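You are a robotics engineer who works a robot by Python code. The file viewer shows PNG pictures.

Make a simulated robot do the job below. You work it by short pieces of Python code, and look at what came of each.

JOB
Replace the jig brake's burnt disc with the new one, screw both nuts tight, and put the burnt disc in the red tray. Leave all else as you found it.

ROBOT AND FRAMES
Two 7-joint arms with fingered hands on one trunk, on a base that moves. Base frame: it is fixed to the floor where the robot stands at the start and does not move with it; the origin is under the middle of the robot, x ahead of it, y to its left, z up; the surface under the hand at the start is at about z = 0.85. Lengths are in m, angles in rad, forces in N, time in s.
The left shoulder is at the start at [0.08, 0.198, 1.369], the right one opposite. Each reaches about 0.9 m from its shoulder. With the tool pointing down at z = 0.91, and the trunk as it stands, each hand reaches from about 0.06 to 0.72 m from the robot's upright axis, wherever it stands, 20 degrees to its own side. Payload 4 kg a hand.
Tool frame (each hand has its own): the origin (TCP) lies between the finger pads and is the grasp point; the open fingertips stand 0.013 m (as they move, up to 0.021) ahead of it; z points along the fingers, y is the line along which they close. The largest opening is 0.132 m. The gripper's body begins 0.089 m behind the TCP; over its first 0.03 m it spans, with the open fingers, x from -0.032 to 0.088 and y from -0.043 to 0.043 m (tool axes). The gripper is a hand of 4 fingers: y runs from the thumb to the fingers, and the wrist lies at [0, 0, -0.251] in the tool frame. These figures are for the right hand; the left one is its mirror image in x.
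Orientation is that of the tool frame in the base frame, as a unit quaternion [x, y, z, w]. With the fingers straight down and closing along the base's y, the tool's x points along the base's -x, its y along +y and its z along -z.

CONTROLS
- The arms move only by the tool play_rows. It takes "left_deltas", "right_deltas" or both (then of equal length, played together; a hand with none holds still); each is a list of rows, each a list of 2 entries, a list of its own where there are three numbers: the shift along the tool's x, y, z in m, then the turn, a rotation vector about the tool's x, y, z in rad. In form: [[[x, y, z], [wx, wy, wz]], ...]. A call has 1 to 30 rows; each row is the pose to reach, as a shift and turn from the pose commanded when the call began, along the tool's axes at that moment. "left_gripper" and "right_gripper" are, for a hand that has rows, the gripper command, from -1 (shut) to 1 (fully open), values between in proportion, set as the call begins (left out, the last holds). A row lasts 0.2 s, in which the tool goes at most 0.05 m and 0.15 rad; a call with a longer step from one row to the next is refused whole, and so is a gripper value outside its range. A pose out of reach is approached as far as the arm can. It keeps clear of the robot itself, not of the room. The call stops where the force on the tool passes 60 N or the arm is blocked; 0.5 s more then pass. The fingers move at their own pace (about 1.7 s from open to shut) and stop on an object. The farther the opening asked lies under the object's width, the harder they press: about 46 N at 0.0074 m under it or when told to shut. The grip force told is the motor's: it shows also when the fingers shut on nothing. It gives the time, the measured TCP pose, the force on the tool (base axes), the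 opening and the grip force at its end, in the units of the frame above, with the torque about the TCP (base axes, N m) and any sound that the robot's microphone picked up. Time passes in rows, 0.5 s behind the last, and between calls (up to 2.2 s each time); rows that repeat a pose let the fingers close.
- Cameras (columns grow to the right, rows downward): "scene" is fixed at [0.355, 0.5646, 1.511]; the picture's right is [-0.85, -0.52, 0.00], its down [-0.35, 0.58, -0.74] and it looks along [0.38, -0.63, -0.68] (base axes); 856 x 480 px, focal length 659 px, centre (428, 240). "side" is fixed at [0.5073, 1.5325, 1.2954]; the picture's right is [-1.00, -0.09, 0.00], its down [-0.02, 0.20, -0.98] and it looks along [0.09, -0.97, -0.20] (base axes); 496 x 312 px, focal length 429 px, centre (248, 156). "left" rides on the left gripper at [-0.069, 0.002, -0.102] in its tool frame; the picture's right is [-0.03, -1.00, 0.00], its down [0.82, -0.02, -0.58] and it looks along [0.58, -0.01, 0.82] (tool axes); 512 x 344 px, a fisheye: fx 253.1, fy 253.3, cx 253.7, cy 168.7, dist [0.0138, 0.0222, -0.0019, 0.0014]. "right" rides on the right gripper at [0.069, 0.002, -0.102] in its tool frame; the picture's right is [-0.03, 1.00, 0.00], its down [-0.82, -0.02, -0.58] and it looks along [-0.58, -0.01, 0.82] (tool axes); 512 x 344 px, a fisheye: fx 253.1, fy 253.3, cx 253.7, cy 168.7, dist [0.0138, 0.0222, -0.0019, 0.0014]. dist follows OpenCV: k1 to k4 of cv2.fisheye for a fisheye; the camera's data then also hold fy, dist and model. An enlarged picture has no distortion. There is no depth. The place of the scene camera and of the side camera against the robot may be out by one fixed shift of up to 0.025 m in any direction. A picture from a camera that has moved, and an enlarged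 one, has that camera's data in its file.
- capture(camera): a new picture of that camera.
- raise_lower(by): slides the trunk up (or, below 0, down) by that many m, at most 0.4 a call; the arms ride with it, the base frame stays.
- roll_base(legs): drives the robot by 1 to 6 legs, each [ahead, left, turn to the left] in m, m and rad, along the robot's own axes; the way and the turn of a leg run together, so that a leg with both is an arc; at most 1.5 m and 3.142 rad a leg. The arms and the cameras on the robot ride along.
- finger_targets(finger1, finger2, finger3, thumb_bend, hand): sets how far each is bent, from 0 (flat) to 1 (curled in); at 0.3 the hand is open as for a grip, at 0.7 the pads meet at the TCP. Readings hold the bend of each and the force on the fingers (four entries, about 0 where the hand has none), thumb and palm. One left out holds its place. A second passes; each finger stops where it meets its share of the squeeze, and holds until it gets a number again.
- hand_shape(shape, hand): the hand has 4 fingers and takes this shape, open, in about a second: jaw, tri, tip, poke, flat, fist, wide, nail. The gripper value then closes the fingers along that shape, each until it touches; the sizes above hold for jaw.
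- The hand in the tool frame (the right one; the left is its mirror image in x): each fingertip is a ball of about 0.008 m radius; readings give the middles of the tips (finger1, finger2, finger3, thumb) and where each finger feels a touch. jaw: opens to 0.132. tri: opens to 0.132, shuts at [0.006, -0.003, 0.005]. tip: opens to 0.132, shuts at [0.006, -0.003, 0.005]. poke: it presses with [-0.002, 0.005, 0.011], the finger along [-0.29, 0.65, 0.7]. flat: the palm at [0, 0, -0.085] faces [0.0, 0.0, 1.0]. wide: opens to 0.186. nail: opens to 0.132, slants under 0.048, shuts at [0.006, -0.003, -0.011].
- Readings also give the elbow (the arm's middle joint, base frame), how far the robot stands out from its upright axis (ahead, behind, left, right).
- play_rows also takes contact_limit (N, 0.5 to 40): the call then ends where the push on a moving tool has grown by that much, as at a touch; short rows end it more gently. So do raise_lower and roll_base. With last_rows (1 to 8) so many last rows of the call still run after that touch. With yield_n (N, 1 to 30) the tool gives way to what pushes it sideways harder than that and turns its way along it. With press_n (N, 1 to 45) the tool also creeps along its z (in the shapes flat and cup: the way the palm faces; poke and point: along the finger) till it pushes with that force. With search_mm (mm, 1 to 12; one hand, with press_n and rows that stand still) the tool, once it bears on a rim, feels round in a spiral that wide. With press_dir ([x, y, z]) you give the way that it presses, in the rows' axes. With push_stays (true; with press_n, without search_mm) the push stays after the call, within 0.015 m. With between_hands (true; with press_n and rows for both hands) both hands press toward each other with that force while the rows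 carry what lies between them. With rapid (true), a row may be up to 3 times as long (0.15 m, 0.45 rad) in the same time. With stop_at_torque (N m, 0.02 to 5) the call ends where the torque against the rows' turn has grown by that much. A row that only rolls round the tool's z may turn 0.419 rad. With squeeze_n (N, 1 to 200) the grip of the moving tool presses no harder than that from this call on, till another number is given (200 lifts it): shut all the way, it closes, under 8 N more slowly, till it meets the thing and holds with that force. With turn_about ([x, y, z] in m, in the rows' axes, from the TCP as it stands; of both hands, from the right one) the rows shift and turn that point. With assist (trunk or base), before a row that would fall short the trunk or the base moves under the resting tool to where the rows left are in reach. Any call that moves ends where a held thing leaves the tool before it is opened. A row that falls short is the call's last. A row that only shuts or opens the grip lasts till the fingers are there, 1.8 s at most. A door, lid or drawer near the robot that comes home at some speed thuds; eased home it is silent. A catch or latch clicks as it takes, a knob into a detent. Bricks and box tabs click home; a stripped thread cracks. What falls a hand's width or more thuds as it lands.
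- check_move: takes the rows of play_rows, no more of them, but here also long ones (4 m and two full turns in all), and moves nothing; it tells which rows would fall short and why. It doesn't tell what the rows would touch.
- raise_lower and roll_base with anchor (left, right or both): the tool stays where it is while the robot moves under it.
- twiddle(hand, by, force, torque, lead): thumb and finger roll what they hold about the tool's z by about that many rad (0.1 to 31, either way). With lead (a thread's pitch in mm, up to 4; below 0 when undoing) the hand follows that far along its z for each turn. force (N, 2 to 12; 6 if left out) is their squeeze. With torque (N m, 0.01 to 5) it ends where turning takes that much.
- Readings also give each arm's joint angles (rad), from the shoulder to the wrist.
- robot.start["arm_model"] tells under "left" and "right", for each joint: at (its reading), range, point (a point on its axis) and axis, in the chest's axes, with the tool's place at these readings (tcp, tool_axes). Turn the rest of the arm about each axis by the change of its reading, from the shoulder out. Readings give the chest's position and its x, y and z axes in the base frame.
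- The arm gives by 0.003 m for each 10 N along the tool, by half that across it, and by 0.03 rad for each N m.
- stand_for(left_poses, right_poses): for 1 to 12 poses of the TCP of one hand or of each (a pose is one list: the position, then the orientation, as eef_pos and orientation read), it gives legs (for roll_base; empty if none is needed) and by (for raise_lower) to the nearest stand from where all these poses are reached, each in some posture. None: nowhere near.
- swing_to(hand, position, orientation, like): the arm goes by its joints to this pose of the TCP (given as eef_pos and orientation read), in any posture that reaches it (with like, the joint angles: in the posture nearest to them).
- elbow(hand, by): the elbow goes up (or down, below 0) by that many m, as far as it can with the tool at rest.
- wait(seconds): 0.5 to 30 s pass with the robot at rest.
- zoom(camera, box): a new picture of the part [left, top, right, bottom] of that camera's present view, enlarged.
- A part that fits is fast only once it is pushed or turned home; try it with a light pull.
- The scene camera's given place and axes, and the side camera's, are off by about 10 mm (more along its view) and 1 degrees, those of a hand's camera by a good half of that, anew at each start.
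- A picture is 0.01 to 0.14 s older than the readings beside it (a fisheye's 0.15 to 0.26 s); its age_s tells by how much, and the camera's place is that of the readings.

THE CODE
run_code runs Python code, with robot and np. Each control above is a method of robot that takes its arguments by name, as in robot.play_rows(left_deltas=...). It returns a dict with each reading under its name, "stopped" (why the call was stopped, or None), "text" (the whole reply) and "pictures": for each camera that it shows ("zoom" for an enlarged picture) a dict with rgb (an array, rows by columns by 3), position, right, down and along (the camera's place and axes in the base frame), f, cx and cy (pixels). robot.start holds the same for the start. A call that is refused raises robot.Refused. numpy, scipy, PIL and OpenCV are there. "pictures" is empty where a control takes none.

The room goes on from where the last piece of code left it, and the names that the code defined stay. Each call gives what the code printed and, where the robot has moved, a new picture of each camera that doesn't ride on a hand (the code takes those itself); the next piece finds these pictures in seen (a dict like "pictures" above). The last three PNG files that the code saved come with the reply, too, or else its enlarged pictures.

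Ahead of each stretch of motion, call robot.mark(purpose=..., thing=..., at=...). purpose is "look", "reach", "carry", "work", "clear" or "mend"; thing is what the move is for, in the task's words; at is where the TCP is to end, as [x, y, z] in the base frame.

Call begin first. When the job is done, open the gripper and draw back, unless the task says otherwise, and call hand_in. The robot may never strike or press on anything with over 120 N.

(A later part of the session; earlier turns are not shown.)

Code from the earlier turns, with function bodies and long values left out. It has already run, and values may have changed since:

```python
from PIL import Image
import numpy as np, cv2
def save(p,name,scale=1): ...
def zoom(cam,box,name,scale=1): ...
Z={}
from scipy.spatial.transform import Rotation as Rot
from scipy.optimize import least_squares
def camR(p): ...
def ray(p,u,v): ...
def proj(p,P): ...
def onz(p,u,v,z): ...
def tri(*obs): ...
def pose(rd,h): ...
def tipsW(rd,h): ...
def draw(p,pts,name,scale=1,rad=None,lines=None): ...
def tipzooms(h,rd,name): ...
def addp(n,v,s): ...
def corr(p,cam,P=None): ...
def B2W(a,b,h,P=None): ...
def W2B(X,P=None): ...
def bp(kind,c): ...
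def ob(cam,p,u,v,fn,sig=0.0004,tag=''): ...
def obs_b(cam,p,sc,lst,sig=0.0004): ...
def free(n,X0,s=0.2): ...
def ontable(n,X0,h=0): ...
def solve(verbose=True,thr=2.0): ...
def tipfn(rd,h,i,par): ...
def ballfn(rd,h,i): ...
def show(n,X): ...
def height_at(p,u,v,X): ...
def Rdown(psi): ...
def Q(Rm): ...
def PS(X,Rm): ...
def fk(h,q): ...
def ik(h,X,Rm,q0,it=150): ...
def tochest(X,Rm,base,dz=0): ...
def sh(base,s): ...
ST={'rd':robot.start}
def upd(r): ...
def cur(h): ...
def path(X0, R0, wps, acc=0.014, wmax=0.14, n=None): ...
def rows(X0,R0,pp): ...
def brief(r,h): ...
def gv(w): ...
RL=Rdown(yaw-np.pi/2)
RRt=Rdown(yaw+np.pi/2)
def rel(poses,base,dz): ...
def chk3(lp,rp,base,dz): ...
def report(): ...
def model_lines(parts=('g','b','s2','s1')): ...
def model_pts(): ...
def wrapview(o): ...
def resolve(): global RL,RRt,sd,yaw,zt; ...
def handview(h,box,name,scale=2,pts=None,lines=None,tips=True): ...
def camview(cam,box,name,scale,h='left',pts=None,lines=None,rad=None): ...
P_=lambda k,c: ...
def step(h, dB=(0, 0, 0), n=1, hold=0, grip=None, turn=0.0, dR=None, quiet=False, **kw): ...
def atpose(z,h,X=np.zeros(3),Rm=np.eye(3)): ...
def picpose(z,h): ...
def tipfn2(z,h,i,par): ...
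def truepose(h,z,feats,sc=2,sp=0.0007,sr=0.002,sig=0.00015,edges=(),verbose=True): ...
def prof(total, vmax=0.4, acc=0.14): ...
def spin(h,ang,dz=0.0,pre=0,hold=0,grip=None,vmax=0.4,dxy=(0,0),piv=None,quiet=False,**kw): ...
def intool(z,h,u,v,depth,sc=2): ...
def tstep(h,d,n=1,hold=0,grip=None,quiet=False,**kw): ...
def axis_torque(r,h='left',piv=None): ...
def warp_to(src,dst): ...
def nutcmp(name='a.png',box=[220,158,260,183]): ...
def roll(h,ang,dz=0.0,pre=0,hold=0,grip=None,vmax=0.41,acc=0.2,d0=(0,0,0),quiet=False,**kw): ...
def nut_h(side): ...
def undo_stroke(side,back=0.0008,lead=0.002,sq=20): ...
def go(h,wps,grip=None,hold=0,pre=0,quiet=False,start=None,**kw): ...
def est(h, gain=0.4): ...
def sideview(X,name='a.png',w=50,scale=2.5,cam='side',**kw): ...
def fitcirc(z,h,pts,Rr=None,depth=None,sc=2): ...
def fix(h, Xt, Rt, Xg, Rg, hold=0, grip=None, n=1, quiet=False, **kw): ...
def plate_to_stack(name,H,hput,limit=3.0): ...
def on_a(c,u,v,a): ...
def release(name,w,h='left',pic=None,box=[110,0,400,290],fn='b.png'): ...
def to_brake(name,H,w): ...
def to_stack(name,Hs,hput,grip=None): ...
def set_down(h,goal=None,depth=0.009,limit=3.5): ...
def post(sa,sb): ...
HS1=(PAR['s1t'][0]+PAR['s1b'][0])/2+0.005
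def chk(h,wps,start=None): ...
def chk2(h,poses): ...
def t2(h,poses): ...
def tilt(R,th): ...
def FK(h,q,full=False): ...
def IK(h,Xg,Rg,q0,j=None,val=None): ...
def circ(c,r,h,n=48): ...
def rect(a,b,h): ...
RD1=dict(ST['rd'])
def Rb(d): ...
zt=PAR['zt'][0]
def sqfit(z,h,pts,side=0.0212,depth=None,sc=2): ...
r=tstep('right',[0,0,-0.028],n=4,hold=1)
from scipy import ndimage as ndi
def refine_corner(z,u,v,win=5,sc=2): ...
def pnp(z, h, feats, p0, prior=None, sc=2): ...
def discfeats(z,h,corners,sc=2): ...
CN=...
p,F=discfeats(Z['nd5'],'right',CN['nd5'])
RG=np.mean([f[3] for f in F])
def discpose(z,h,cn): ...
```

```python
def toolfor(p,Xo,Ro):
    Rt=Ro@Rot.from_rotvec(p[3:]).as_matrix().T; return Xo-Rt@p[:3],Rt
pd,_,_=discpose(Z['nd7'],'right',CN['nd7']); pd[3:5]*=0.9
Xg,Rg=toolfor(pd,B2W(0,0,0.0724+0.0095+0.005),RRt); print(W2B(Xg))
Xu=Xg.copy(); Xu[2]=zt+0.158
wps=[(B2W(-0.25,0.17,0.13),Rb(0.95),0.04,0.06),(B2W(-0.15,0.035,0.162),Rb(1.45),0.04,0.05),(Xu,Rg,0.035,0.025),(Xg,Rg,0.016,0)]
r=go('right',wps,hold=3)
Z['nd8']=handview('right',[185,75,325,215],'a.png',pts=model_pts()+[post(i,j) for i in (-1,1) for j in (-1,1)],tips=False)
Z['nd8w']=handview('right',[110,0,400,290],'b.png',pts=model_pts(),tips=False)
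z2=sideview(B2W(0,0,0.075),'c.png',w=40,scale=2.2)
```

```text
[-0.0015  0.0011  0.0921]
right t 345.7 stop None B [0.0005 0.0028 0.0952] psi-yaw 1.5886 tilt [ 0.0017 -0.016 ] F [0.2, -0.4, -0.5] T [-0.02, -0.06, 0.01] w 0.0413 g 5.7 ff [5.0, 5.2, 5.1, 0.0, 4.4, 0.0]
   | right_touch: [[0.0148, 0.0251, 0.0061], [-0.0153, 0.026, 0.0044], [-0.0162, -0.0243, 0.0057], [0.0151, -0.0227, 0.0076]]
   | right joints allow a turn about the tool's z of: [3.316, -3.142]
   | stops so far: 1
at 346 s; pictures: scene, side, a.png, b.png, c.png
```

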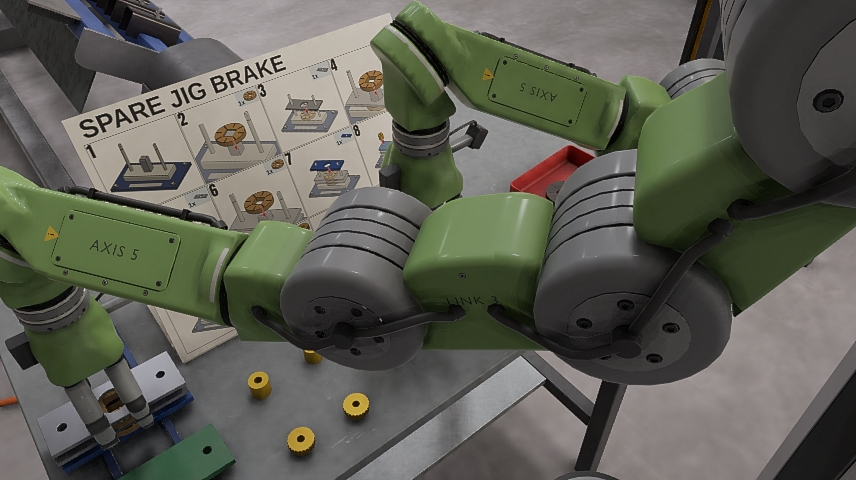

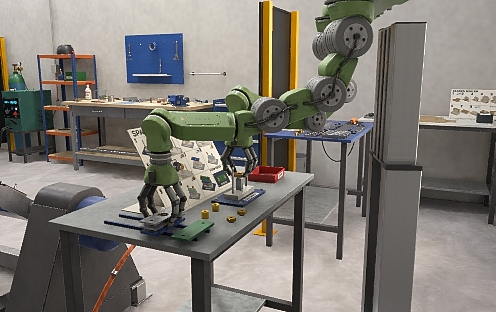

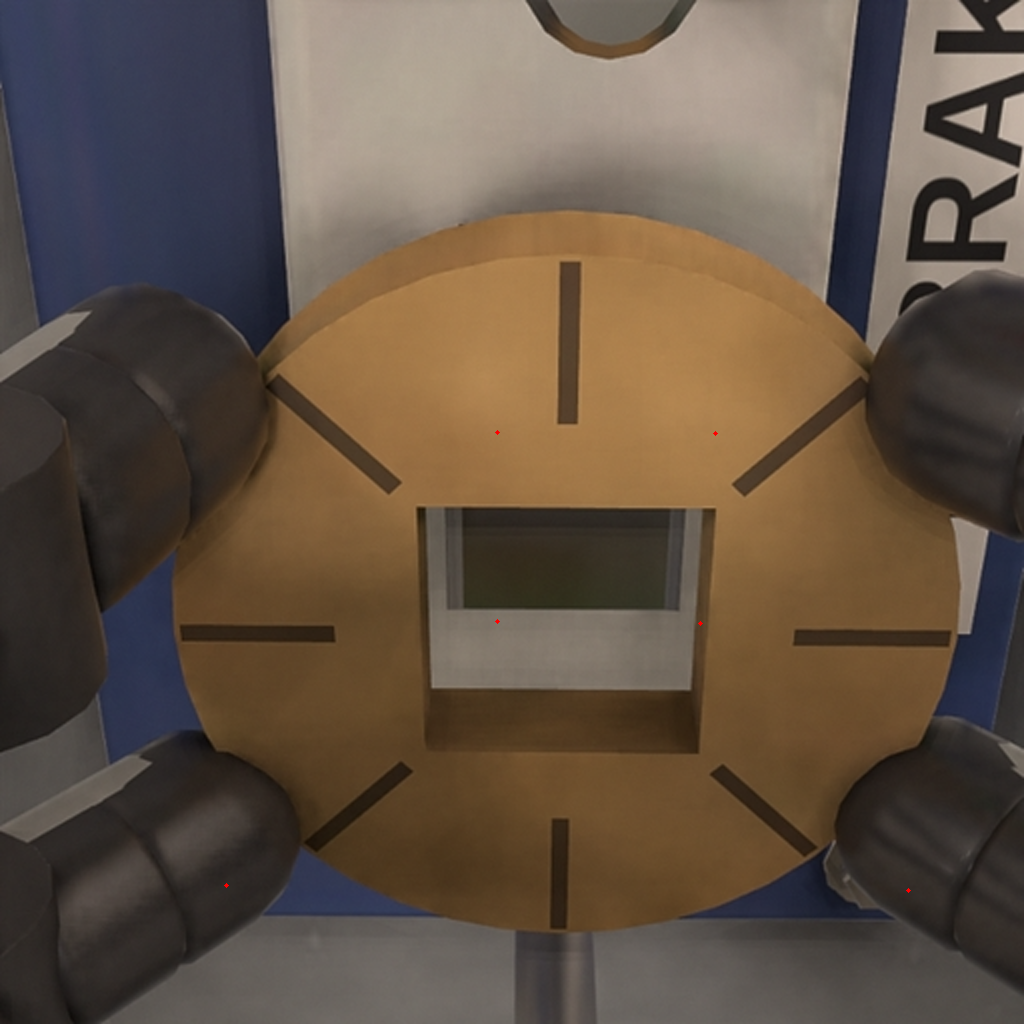

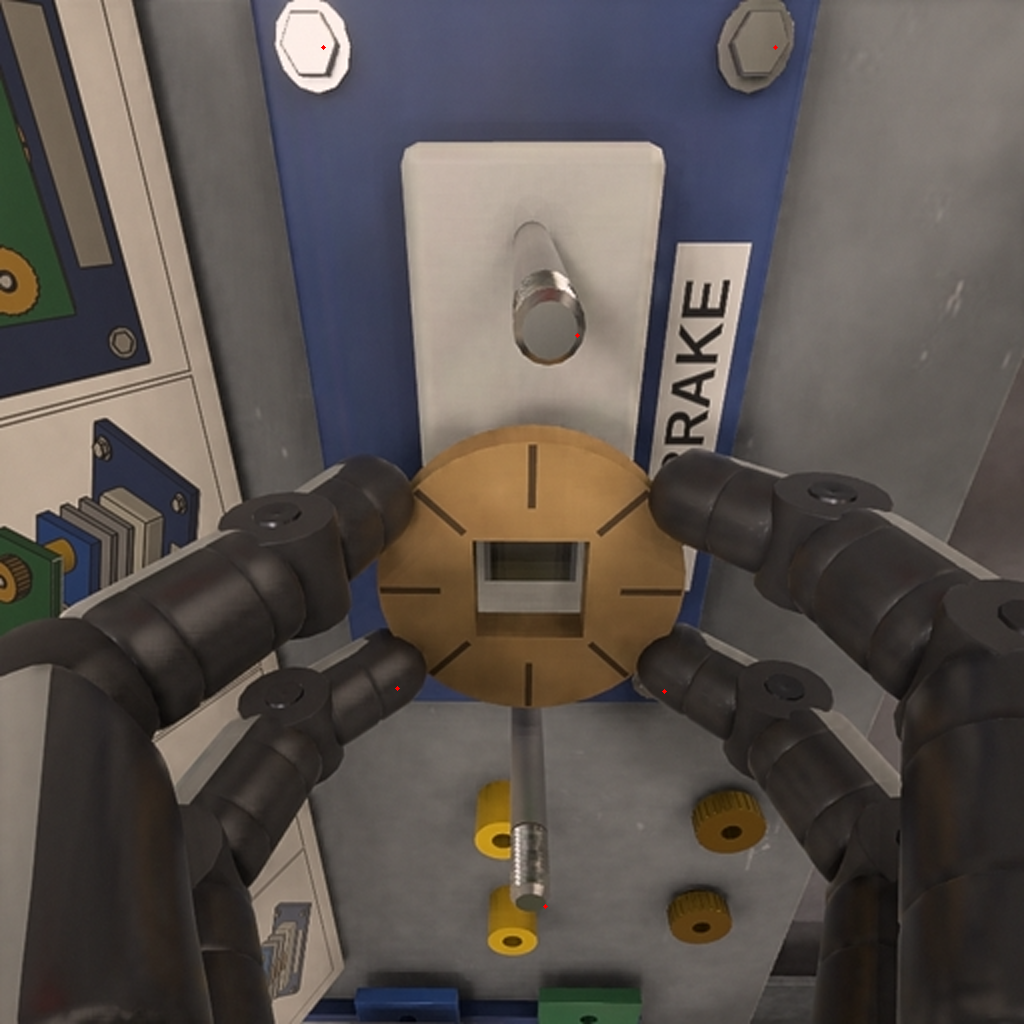

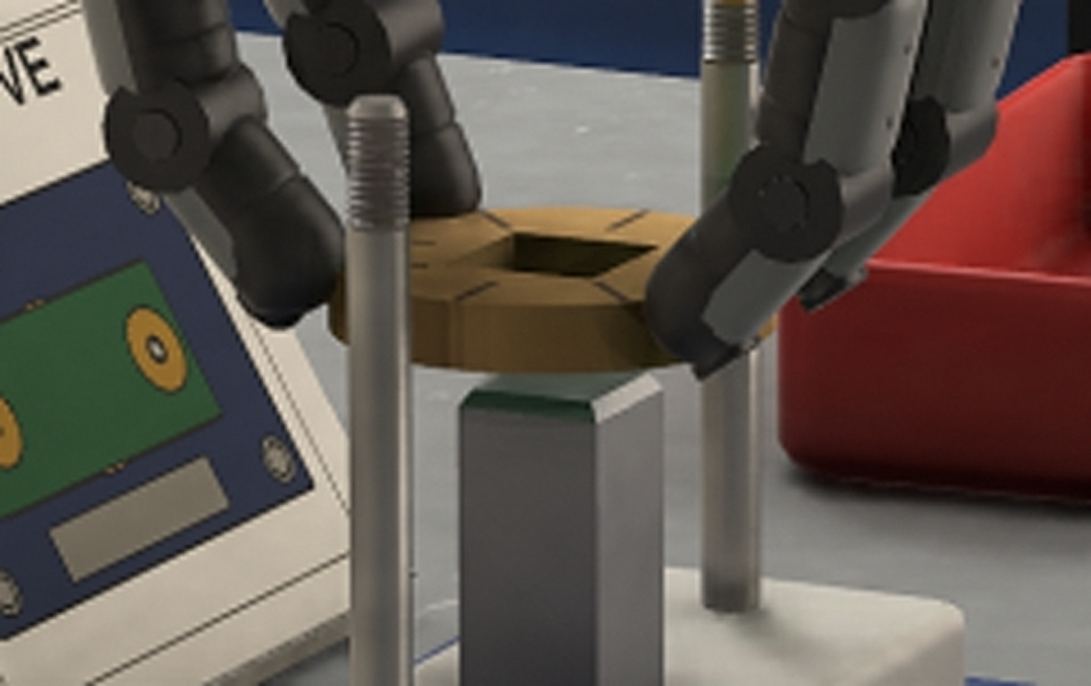

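```python
def brakepose(h,fs,sig=0.00012,sp=0.002,sr=0.004,verbose=True):
    # fs: (picture, world point, u, v); gives the tool pose as the hand camera sees it
    X0,R0=cur(h); data=[(np.array(P),)+tuple(ray(atpose(z,h),u/2,v/2)) for z,P,u,v in fs]
    def rr(w):
        Rt=Rot.from_rotvec(w[3:]).as_matrix()@R0; Xt=X0+w[:3]
        return np.concatenate([np.cross(P-(Xt+Rt@o),Rt@d/np.linalg.norm(d))/sig for P,o,d in data]+[w[:3]/sp,w[3:]/sr])
    s=least_squares(rr,np.zeros(6),x_scale=0.001); w=s.x
    if verbose: print('corr',w*1000,'res mm',(np.linalg.norm(s.fun[:-6].reshape(-1,3),axis=1)*sig*1000).round(2))
    return X0+w[:3],Rot.from_rotvec(w[3:]).as_matrix()@R0
def part_world(Xt,Rt,p,Rref):
    Xo=Xt+Rt@p[:3]; Ro=Rt@Rot.from_rotvec(p[3:]).as_matrix()
    print('part B',W2B(Xo),'rot err (tool axes)',Rot.from_matrix(Rref.T@Ro).as_rotvec()); return Xo,Ro
pd,sd,res=discpose(Z['nd8'],'right',[(416,507),(716,508),(699,753),(426,750)]); print(pd,res)
w=Z['nd8w']; n=Z['nd8']
Xt,Rt=brakepose('right',[(w,P_('bolt','FR'),308,40),(w,P_('bolt','NR'),762,42),(w,P_('stud','R'),549,328),(w,P_('stud','L'),530,902),(n,post(1,1),463,609),(n,post(1,-1),667,609)])
part_world(Xt,Rt,pd,RRt); print(W2B(Xt),ST['rd']['chest position'],W2B(cur('left')[0]))
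# reference: the burnt disc on the post
sv=ST['rd']; ST['rd']=RD1
w=Z['rb1']; Xt1,Rt1=brakepose('right',[(w,P_('bolt','FL'),361,799),(w,P_('bolt','NL'),684,795),(w,P_('stud','R'),561,631),(w,post(1,1),471,765),(w,post(1,-1),591,765),(Z['rb1w'],P_('bolt','FR'),250,12),(Z['rb1w'],P_('bolt','NR'),778,6)])
ST['rd']=sv; print(W2B(Xt1))
```

```text
[-0.0016  0.0008  0.006  -0.0197 -0.0315  0.0145] 0.023455287409740455
corr [-1.7288 -0.2372 -0.5457 -0.539  -1.8602  2.1755] res mm [0.17 0.23 0.16 0.07 0.06 0.19]
part B [0.0012 0.0005 0.0886] rot err (tool axes) [-0.0112 -0.0169 -0.0054]
[-0.0003  0.0012  0.0946] [0.2581, 0.0572, 1.3854] [0.3744 0.0616 0.0453]
corr [-0.5195 -0.5937  1.7318 11.4911  0.6732  1.3148] res mm [0.17 0.32 0.6  0.41 0.91 0.65 0.77]
[-0.0011 -0.0003  0.0427]
at 346 s; pictures: none, as the robot has not moved
```

```python
def lower(h,Xt,Rt,Xg,Rg,dzs,limit,nfix=2,**kw):
    # rows: reach the goal's x,y and turn within nfix rows, while sinking by dzs (world z, from the true pose)
    w=Rot.from_matrix(Rt.T@Rg).as_rotvec(); rs=[]
    for i,dz in enumerate(dzs):
        f=min(1,(i+1)/nfix); d=np.r_[(Xg-Xt)[:2]*f,-dz]; rs.append([list(map(float,Rt.T@d)),list(map(float,w*f))])
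    if limit: kw['contact_limit']=limit
    r=upd(robot.play_rows(**{h+'_deltas':rs},**kw)); brief(r,h); return r
Xg,Rg=toolfor(pd,B2W(0,0,0.0886),RRt)
r=lower('right',Xt,Rt,Xg,Rg,[0.002,0.004,0.0055,0.007,0.0085,0.010,0.013]+list(np.arange(0.017,0.0475,0.005))+[0.049,0.0505,0.052],6)
Z['nd9']=handview('right',[110,0,400,290],'b.png',pts=model_pts(),tips=False)
z2=sideview(B2W(0,0,0.055),'c.png',w=40,scale=2.2)
```

```text
right t 348.2 stop stopped in row 10 (right hand): the held thing left the tool; the commanded pose is now the measured one B [-0.0007 -0.0005  0.0749] psi-yaw 1.5804 tilt [ 0.0028 -0.0349] F [-2.0, 2.4, -0.9] T [0.07, 0.03, -0.01] w 0.0343 g 6.0 ff [4.1, 4.4, 4.6, 0.1, 0.1, 0.0]
   | right_touch: [[0.0135, 0.0237, 0.0131], [-0.0146, 0.0251, 0.0126], [-0.0143, -0.0261, 0.0134], -]
   | right joints allow a turn about the tool's z of: [3.316, -3.142]
   | stops so far: 1
   | stopped in row 10 (right hand): the held thing left the tool; the commanded pose is now the measured one
at 350 s; pictures: scene, side, b.png, c.png
```

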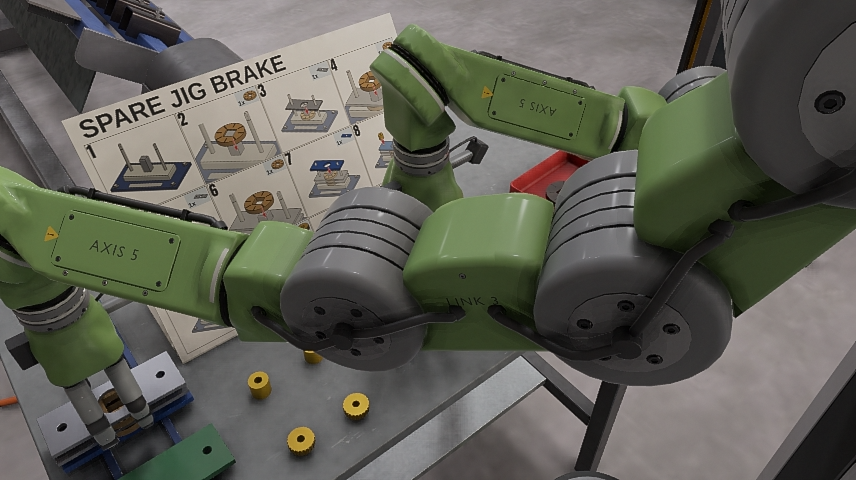

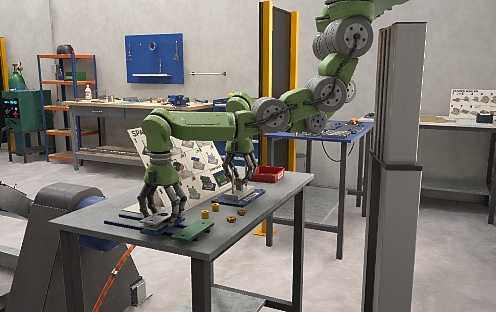

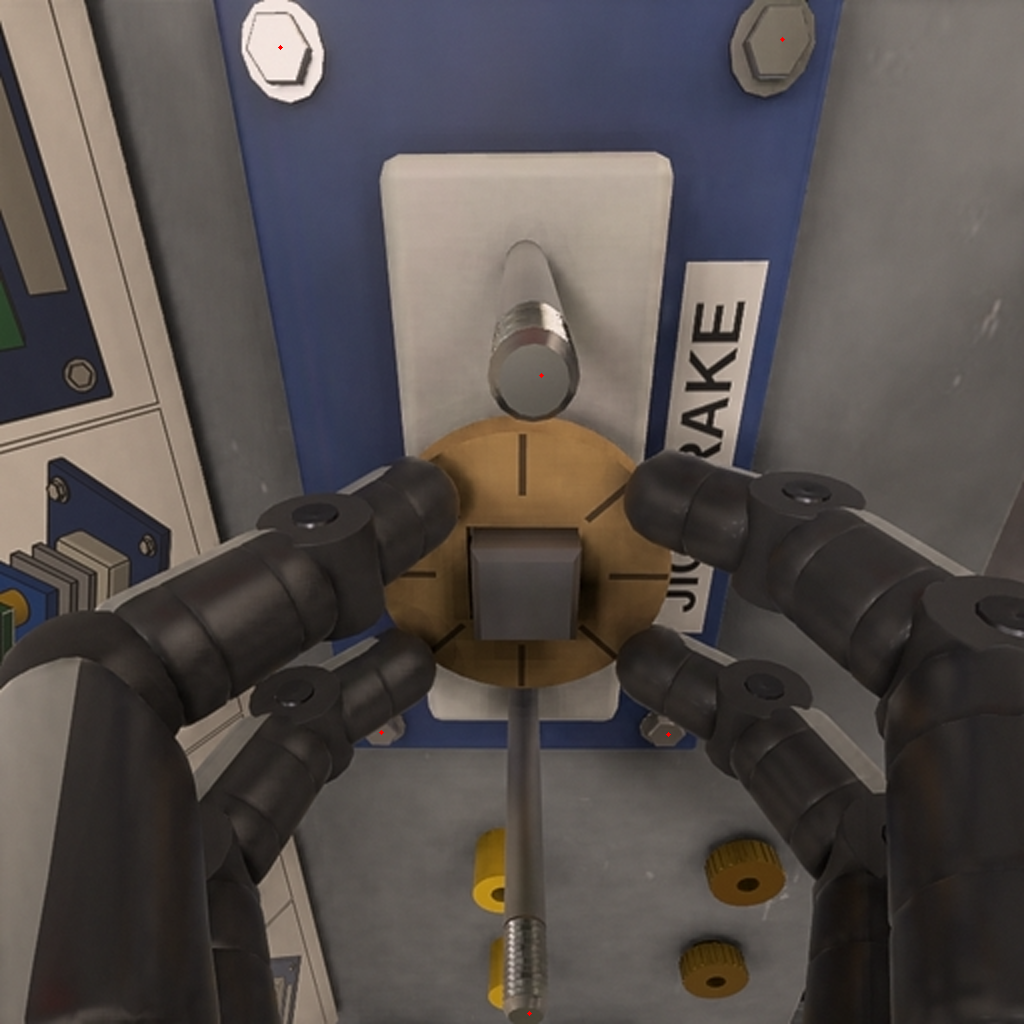

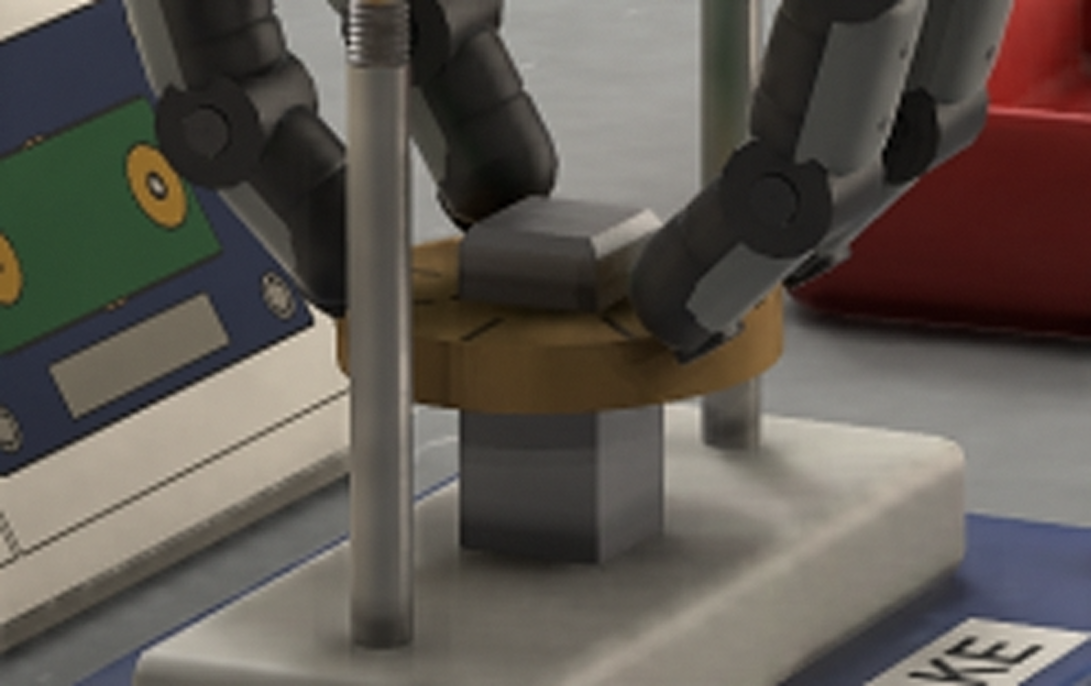

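```python
X0,R0=cur('right'); Xg=X0.copy(); Rg=Rot.from_rotvec(0.6*Rot.from_matrix(RRt@R0.T).as_rotvec()).as_matrix()@R0
r=lower('right',X0,R0,Xg,Rg,[0.004,0.009,0.014,0.018,0.021,0.023,0.0245,0.026],5,nfix=4)
Z['nd10']=handview('right',[110,0,400,290],'b.png',pts=model_pts(),tips=False)
z2=sideview(B2W(0,0,0.045),'c.png',w=40,scale=2.2,lines=[circ((0,0),0.029,0.0387)])
```

```text
right t 353.9 stop None B [-0.001   0.0008  0.0507] psi-yaw 1.5758 tilt [ 0.0009 -0.0116] F [-3.3, 0.8, 2.8] T [-0.03, -0.01, -0.06] w 0.0333 g 6.0 ff [4.6, 4.2, 5.3, 0.1, 0.9, 0.1]
   | right_touch: [[0.0146, 0.0232, 0.0131], [-0.0141, 0.0249, 0.0131], [-0.0204, -0.0212, 0.0129], [0.015, -0.0206, 0.0124]]
   | right joints allow a turn about the tool's z of: [3.142, -3.142]
   | stops so far: 1
at 354 s; pictures: scene, side, b.png, c.png
```

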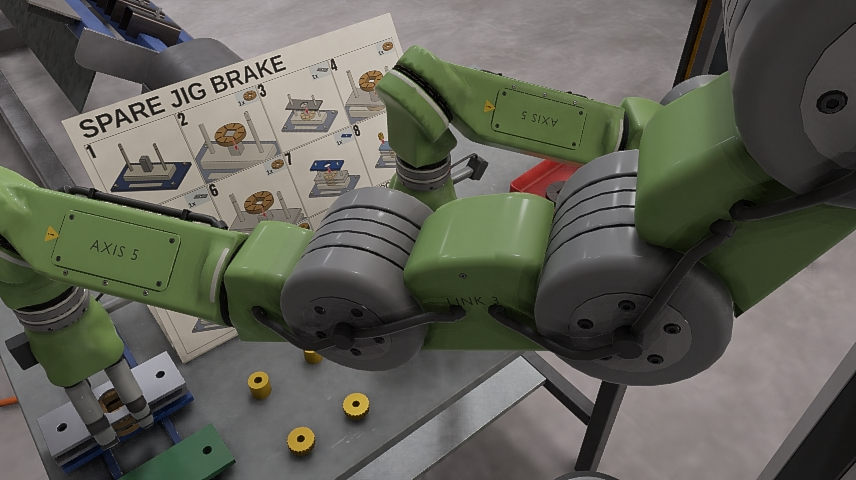

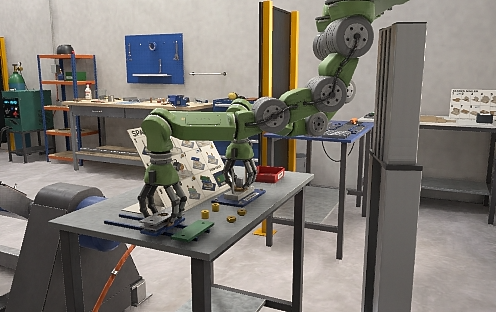

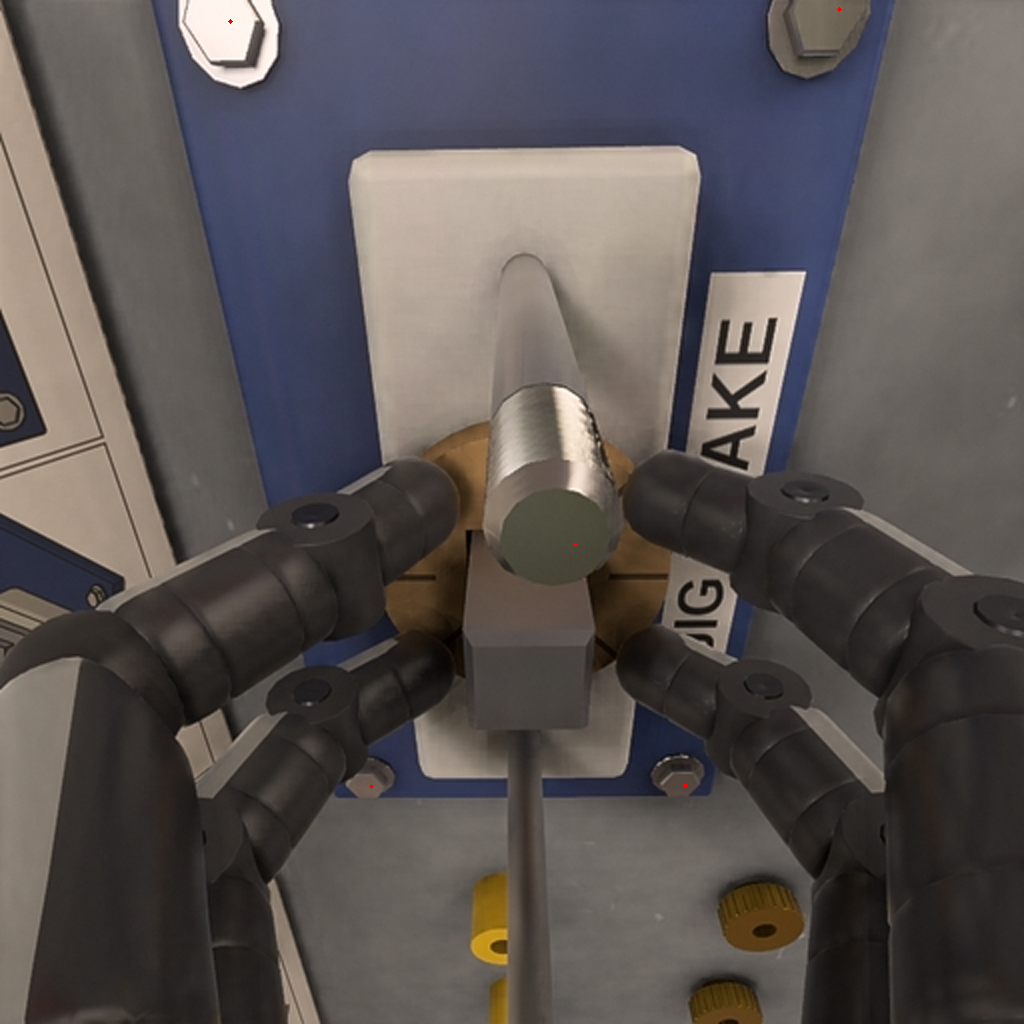

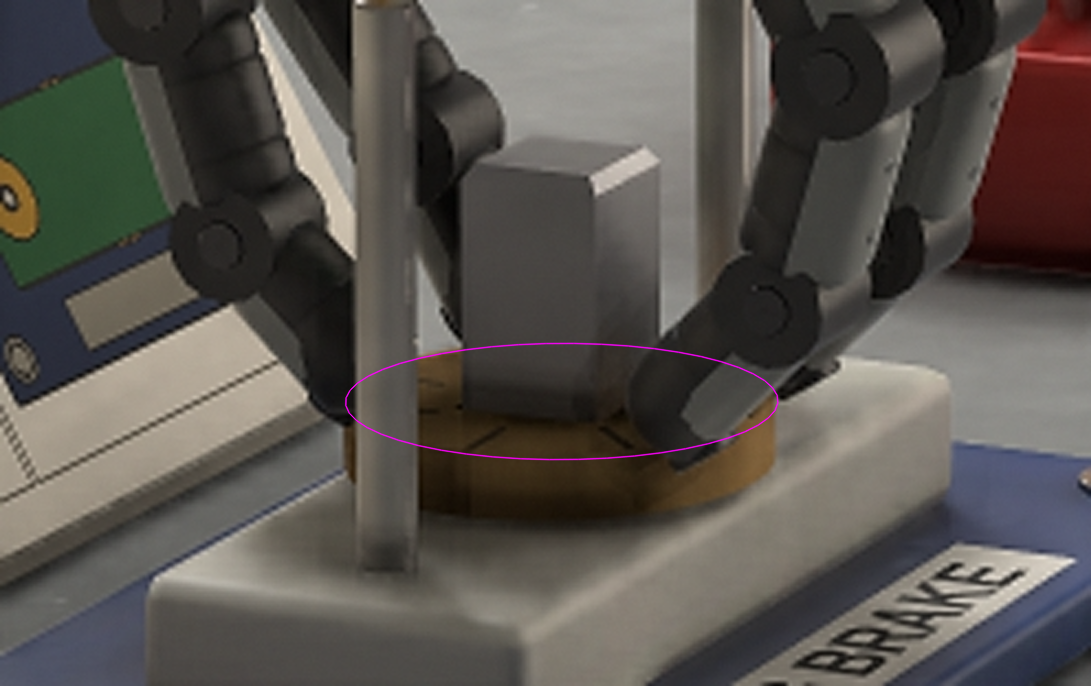

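```python
Xw=B2W(-0.28,0.15,0.16)
robot.mark(purpose='clear',thing='new disc',at=list(map(float,Xw)))
r=go('right',[(B2W(0,0,0.158),RRt,0.02,0.02),(B2W(-0.15,0.04,0.162),RRt,0.04,0.06),(Xw,RRt,0.04,0)],grip=gv(0.066),pre=2,squeeze_n=30)
print(r['chest position'],W2B(cur('left')[0]))
z2=sideview(B2W(0,0,0.045),'c.png',w=40,scale=2.2,lines=[circ((0,0),0.029,0.0387)])
Z['L0']=handview('left',[110,0,400,290],'a.png',pts=[])
Image.fromarray(Z['s1_put']['rgb']).resize((1024,1024)).save('b.png')
```

```text
right t 359.9 stop None B [-0.2806  0.1489  0.1599] psi-yaw 1.5685 tilt [ 0.0007 -0.0044] F [0.2, -0.2, 0.4] T [-0.01, -0.02, -0.03] w 0.0663 g 0.1 ff [0.0, 0.0, 0.0, 0.0, 0.0, 0.0]
   | right joints allow a turn about the tool's z of: [4.189, -2.094]
   | stops so far: 1
[0.2583, 0.0556, 1.3887] [0.3723 0.0619 0.0468]
at 360 s; pictures: scene, side, c.png, a.png, b.png
```

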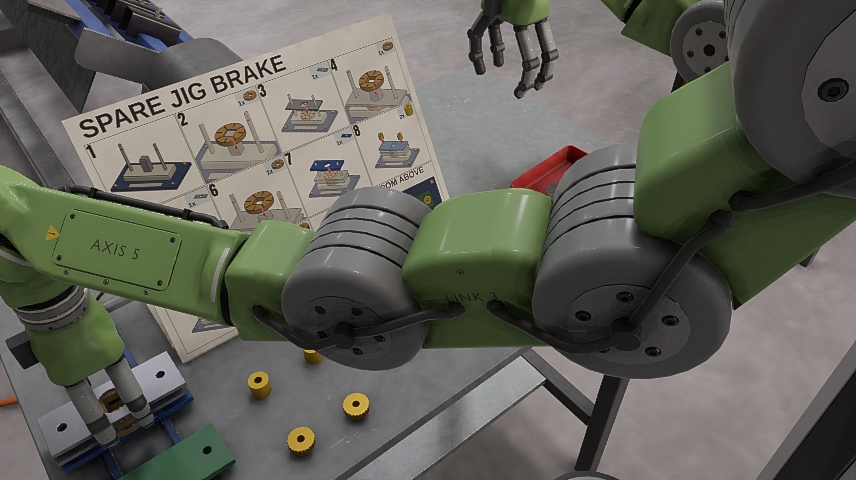

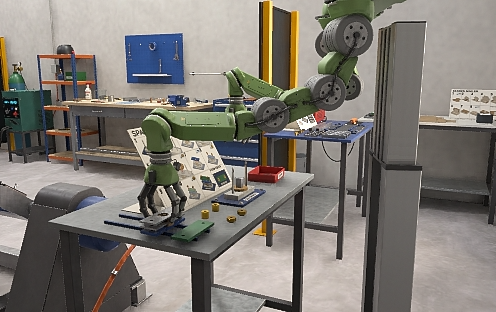

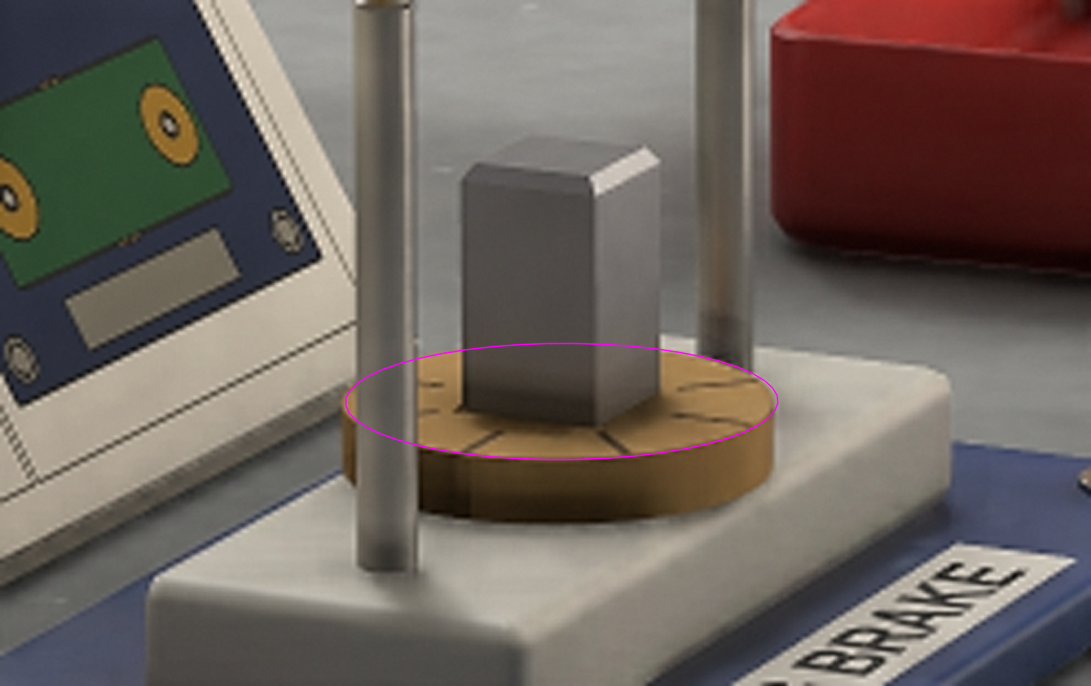

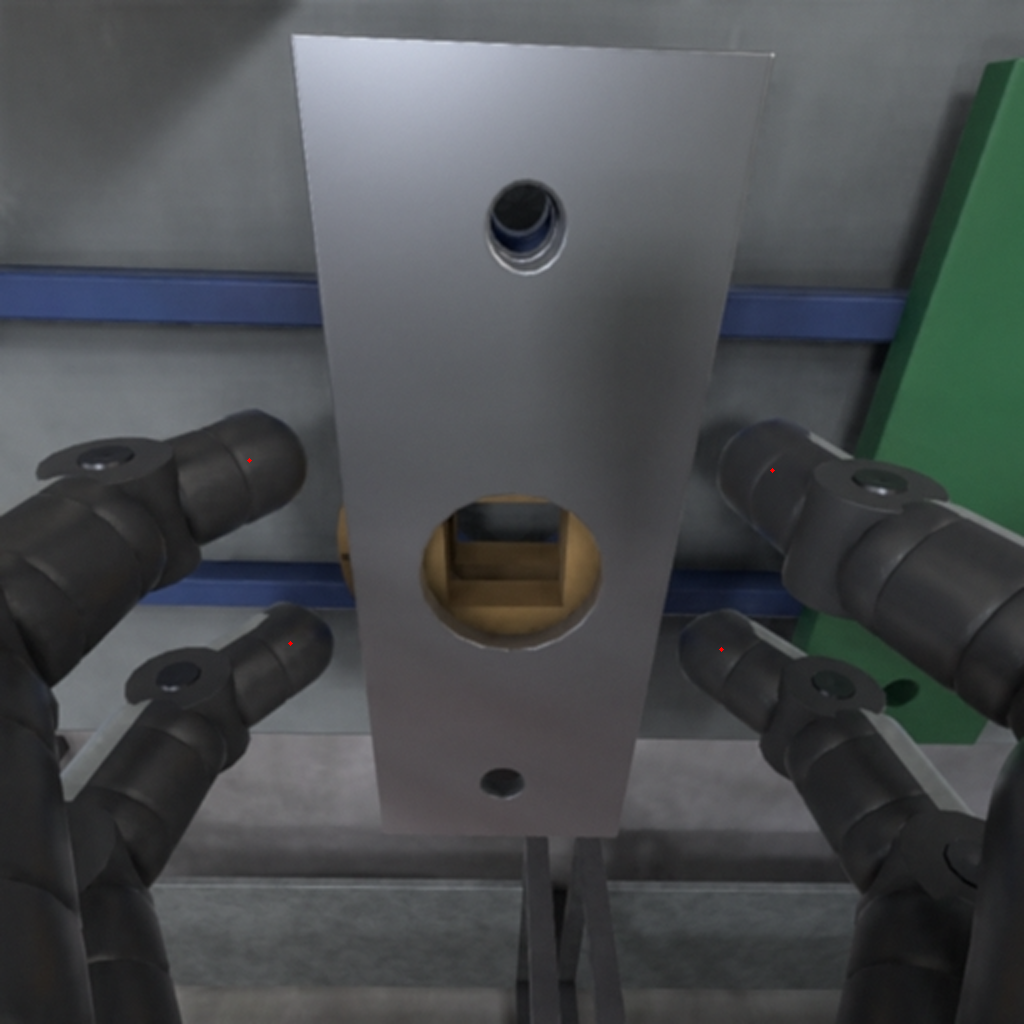

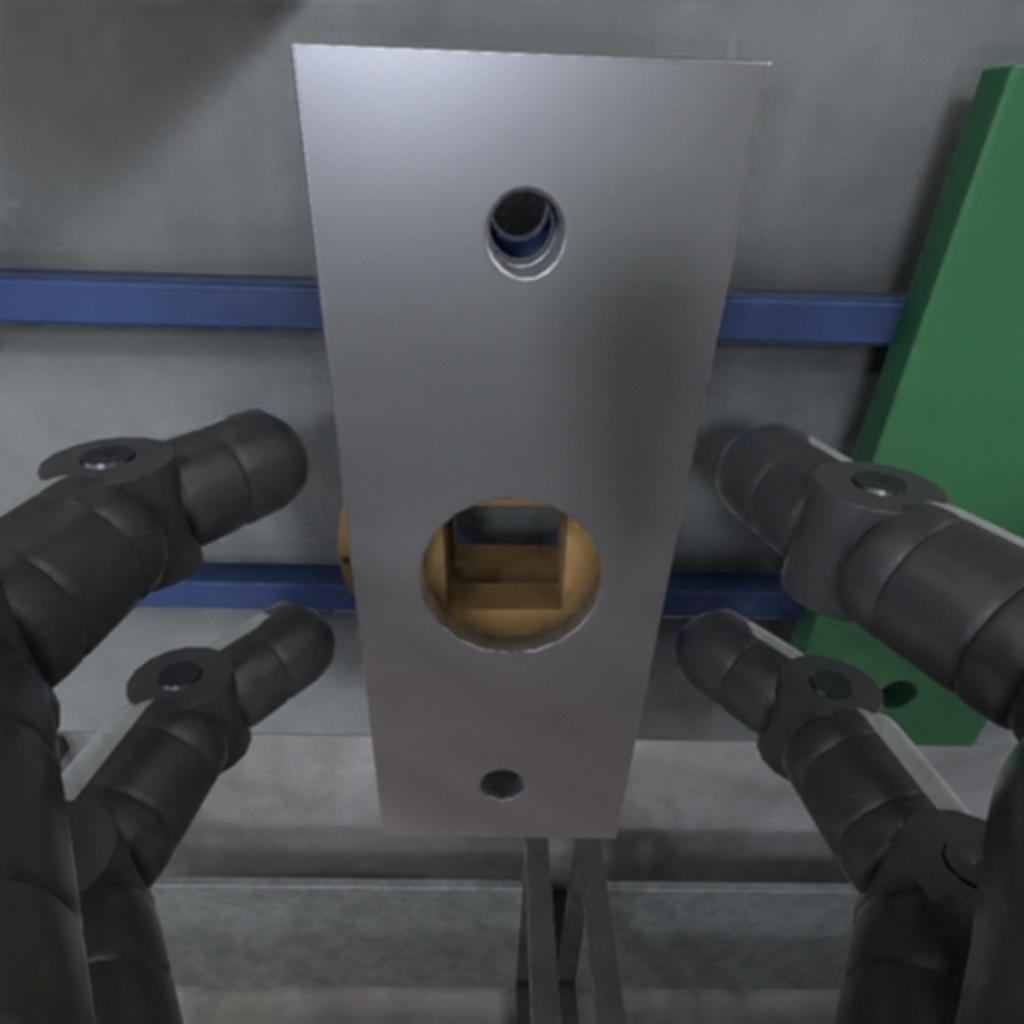

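```python
Pa_,Pb_,Sa_=0.0697,0.0267,0.0521
def platepose(z,cn,holes=(),depth0=0.003,h='left',prior=None):
    # corners: top-left, top-right, bottom-right, bottom-left of the picture; holes: near, far
    Ps=[(-Pa_,Pb_,0),(-Pa_,-Pb_,0),(Pa_,-Pb_,0),(Pa_,Pb_,0)]
    F=[(P,*c) for P,c in zip(Ps,cn) if c is not None]+[((s*Sa_,0,0),*c) for s,c in zip((-1,1),holes) if c is not None]
    p,sd,res=pnp(z,h,F,np.array([0,0,depth0,0,0,0.]),prior); print('part in tool',p,'res mm',round(res,2)); return p
p=platepose(Z['L0'],[(292,34),(774,54),(619,836),(384,833)],[(526,227),(502,783)])
```

```text
part in tool [ 0.0002 -0.0001  0.0012 -0.0007  0.0028  0.0043] res mm 0.33
at 360 s; pictures: none, as the robot has not moved
```

```python
def grab(name,d,w,turn=0.0,hold=3,**kw):
    X0,R0=cur('left'); robot.mark(purpose='reach',thing=name,at=list(map(float,X0+R0@np.array(d))))
    rs=[[list(map(float,d)),[0,0,float(turn)]]]*(1+hold)
    r=upd(robot.play_rows(left_deltas=rs,left_gripper=gv(w) if w>0 else -1,**kw)); brief(r,'left'); return r
def carry_in(name,Xg,Rg,Hend,lift=0.06,v=0.045):
    X0,R0=cur('left'); Xu=Xg.copy(); Xu[2]=zt+0.157; B0=W2B(X0); Bg=W2B(Xg)
    robot.mark(purpose='carry',thing=name,at=list(map(float,B2W(Bg[0],Bg[1],Hend))))
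    Bm=B2W(min(0.22,B0[0]-0.03),0.6*Bg[1]+0.3*B0[1],0.16)
    return go('left',[(X0+[0,0,lift],R0,0.016,0.03),(Bm,Rg,v,0.05),(Xu,Rg,0.035,0.018),(Xg,Rg,0.014,0)],hold=3)
r=grab('lower steel plate',[0,0,-0.001],0.047,squeeze_n=30)
assert min(r['left_finger forces'][i] for i in (0,1,2,4))>6
r=carry_in('lower steel plate',B2W(0,0,0.131),RL,HS1)
Z['L1']=handview('left',[110,0,400,290],'a.png',pts=model_pts(),tips=False)
z2=sideview(B2W(0,0,0.115),'c.png',w=56,scale=2.2)
```

```text
left t 361.2 stop None B [0.3741 0.0604 0.0478] psi-yaw -1.5714 tilt [-0.0012  0.0016] F [-0.3, 0.6, -0.1] T [0.0, -0.02, 0.0] w 0.0489 g 20.9 ff [24.8, 24.4, 24.0, 0.1, 25.2, 0.0]
   | left_touch: [[-0.0178, 0.0271, 0.0048], [0.0177, 0.0277, 0.0053], [0.0176, -0.0263, 0.0042], [-0.0191, -0.0269, 0.0036]]
   | left joints allow a turn about the tool's z of: [3.142, -2.967]
   | stops so far: 1
left t 366.1 stop None B [-0.0017  0.001   0.1319] psi-yaw -1.5714 tilt [0.0005 0.0028] F [0.2, -0.1, -2.0] T [0.01, 0.02, -0.02] w 0.0493 g 12.8 ff [11.6, 11.5, 11.1, 0.1, 11.7, 0.1]
   | left_touch: [[-0.0182, 0.0276, 0.0043], [0.0181, 0.0265, 0.0047], [0.0177, -0.0277, 0.0048], [-0.019, -0.0272, 0.0052]]
   | left joints allow a turn about the tool's z of: [4.363, -1.92]
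   | stops so far: 1
at 366 s; pictures: scene, side, a.png, c.png
```

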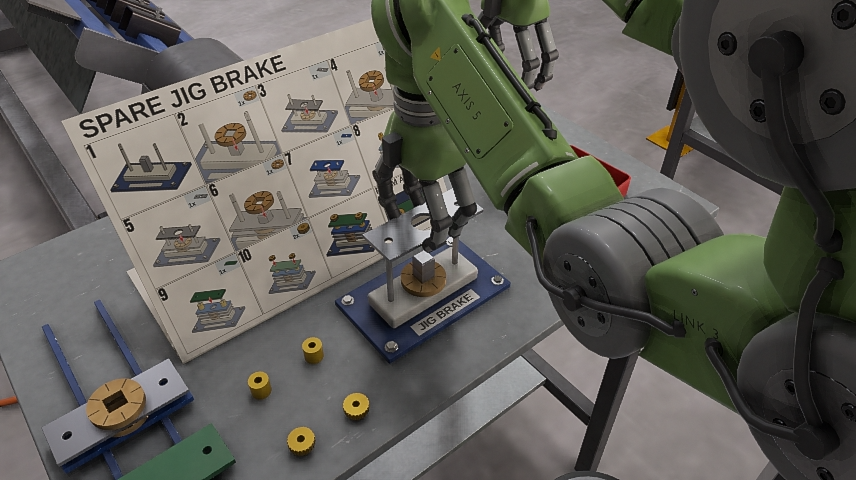

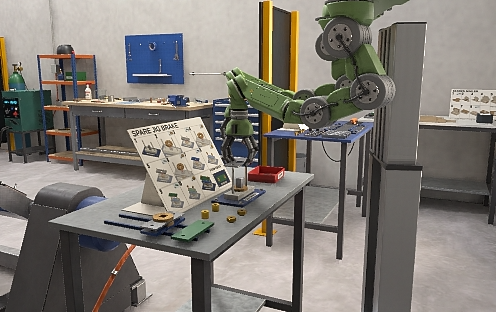

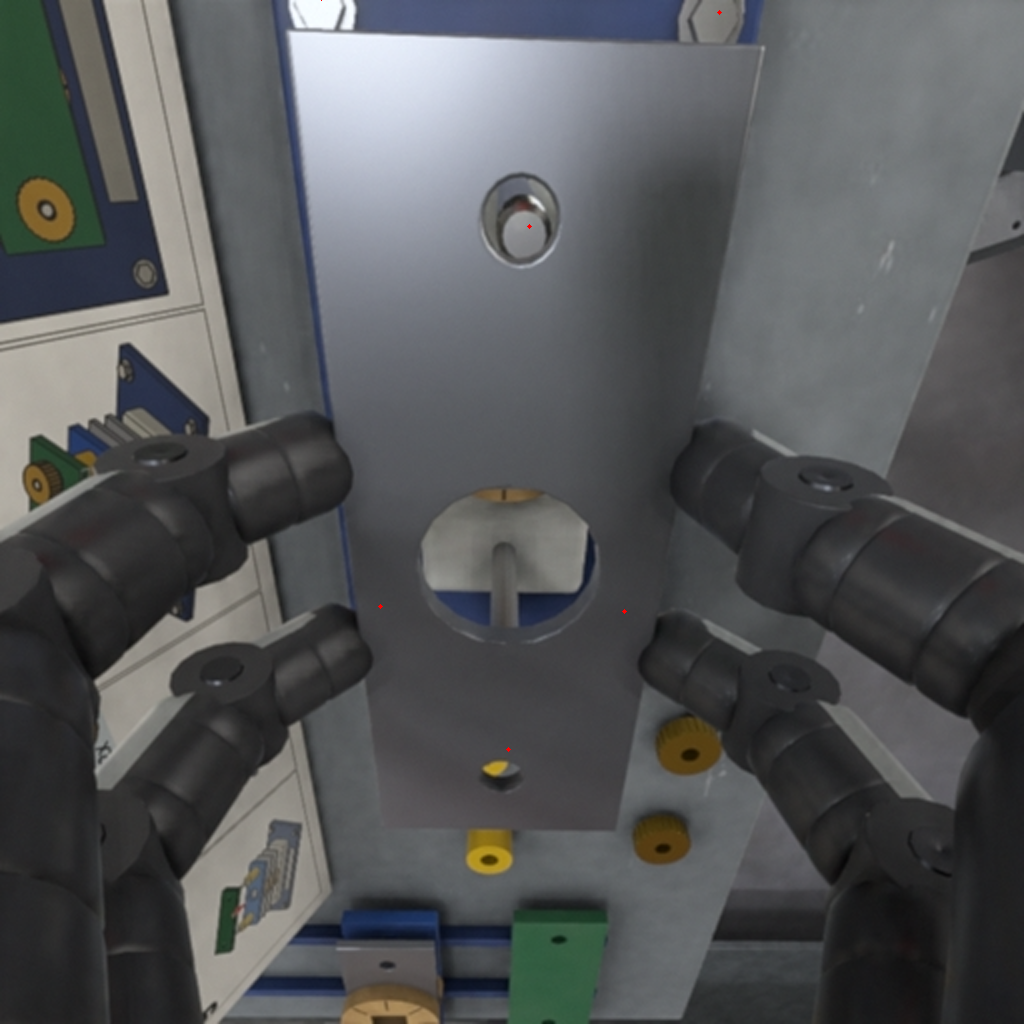

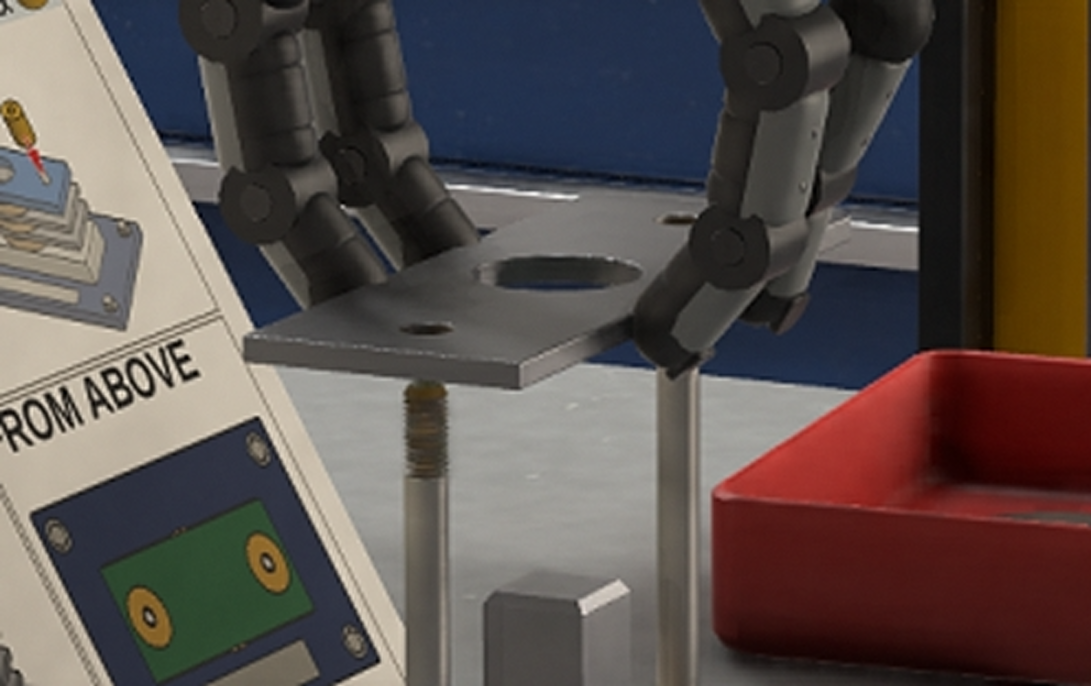

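```python
w=Z['L1']
p=platepose(w,[(289,31),(764,46),(616,830),(384,826)],[(520,220),(501,775)])
Xt,Rt=brakepose('left',[(w,P_('stud','R'),524,234),(w,P_('bolt','NR'),714,12),(w,B2W(Sa_,0,0.029),504,552)],sp=0.001,sr=0.002)
Xo,Ro=part_world(Xt,Rt,p,RL)
for s_ in (-1,1): print('hole',W2B(Xo+Ro@[s_*Sa_,0,0.0044]))
```

```text
part in tool [-0.0003  0.0004  0.0029  0.007   0.0063  0.0009] res mm 0.17
corr [-0.6164 -0.2041 -1.3369  1.4651  3.2159 -3.5792] res mm [0.11 0.17 0.07]
part B [-0.0024  0.0009  0.1276] rot err (tool axes) [0.011  0.0094 0.0051]
hole [-0.0545  0.0006  0.1227]
hole [0.0497 0.0011 0.1237]
at 366 s; pictures: none, as the robot has not moved
```

```python
def slide(Xt,Rt,p,htop_now,htop_end,limit=6,first=(0.0005,0.0012,0.003,0.005,0.008),over=0.003,Bxy=(0,0),Rref=None,nfix=2):
    Xg,Rg=toolfor(p,B2W(Bxy[0],Bxy[1],htop_now),RL if Rref is None else Rref); D=htop_now-htop_end
    n=max(1,int(np.ceil((D-0.004-first[-1])/0.005)))
    dzs=list(first)+list(np.linspace(first[-1],D-0.004,n+1)[1:])+list(np.arange(D-0.002,D+over+1e-6,0.0015))
    return lower('left',Xt,Rt,Xg,Rg,dzs,limit,nfix=nfix)
r=slide(Xt,Rt,p,0.1276,0.0431)
Z['L2']=handview('left',[110,0,400,290],'a.png',pts=model_pts(),tips=False,lines=model_lines(('s1',))[:1])
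z2=sideview(B2W(0,0,0.055),'c.png',w=56,scale=2.2,lines=model_lines(('s1',))[:1])
```

```text
left t 371.3 stop None B [0.0017 0.001  0.0443] psi-yaw -1.5658 tilt [ 0.0065 -0.0126] F [0.2, 0.3, 0.9] T [0.04, 0.05, 0.0] w 0.0491 g 14.1 ff [11.8, 12.0, 12.0, 0.0, 12.2, 0.0]
   | left_touch: [[-0.0181, 0.0273, 0.0047], [0.0176, 0.0269, 0.0042], [0.0176, -0.0273, 0.0051], [-0.0189, -0.0264, 0.0044]]
   | left joints allow a turn about the tool's z of: [4.189, -2.269]
   | stops so far: 1
at 371 s; pictures: scene, side, a.png, c.png
```

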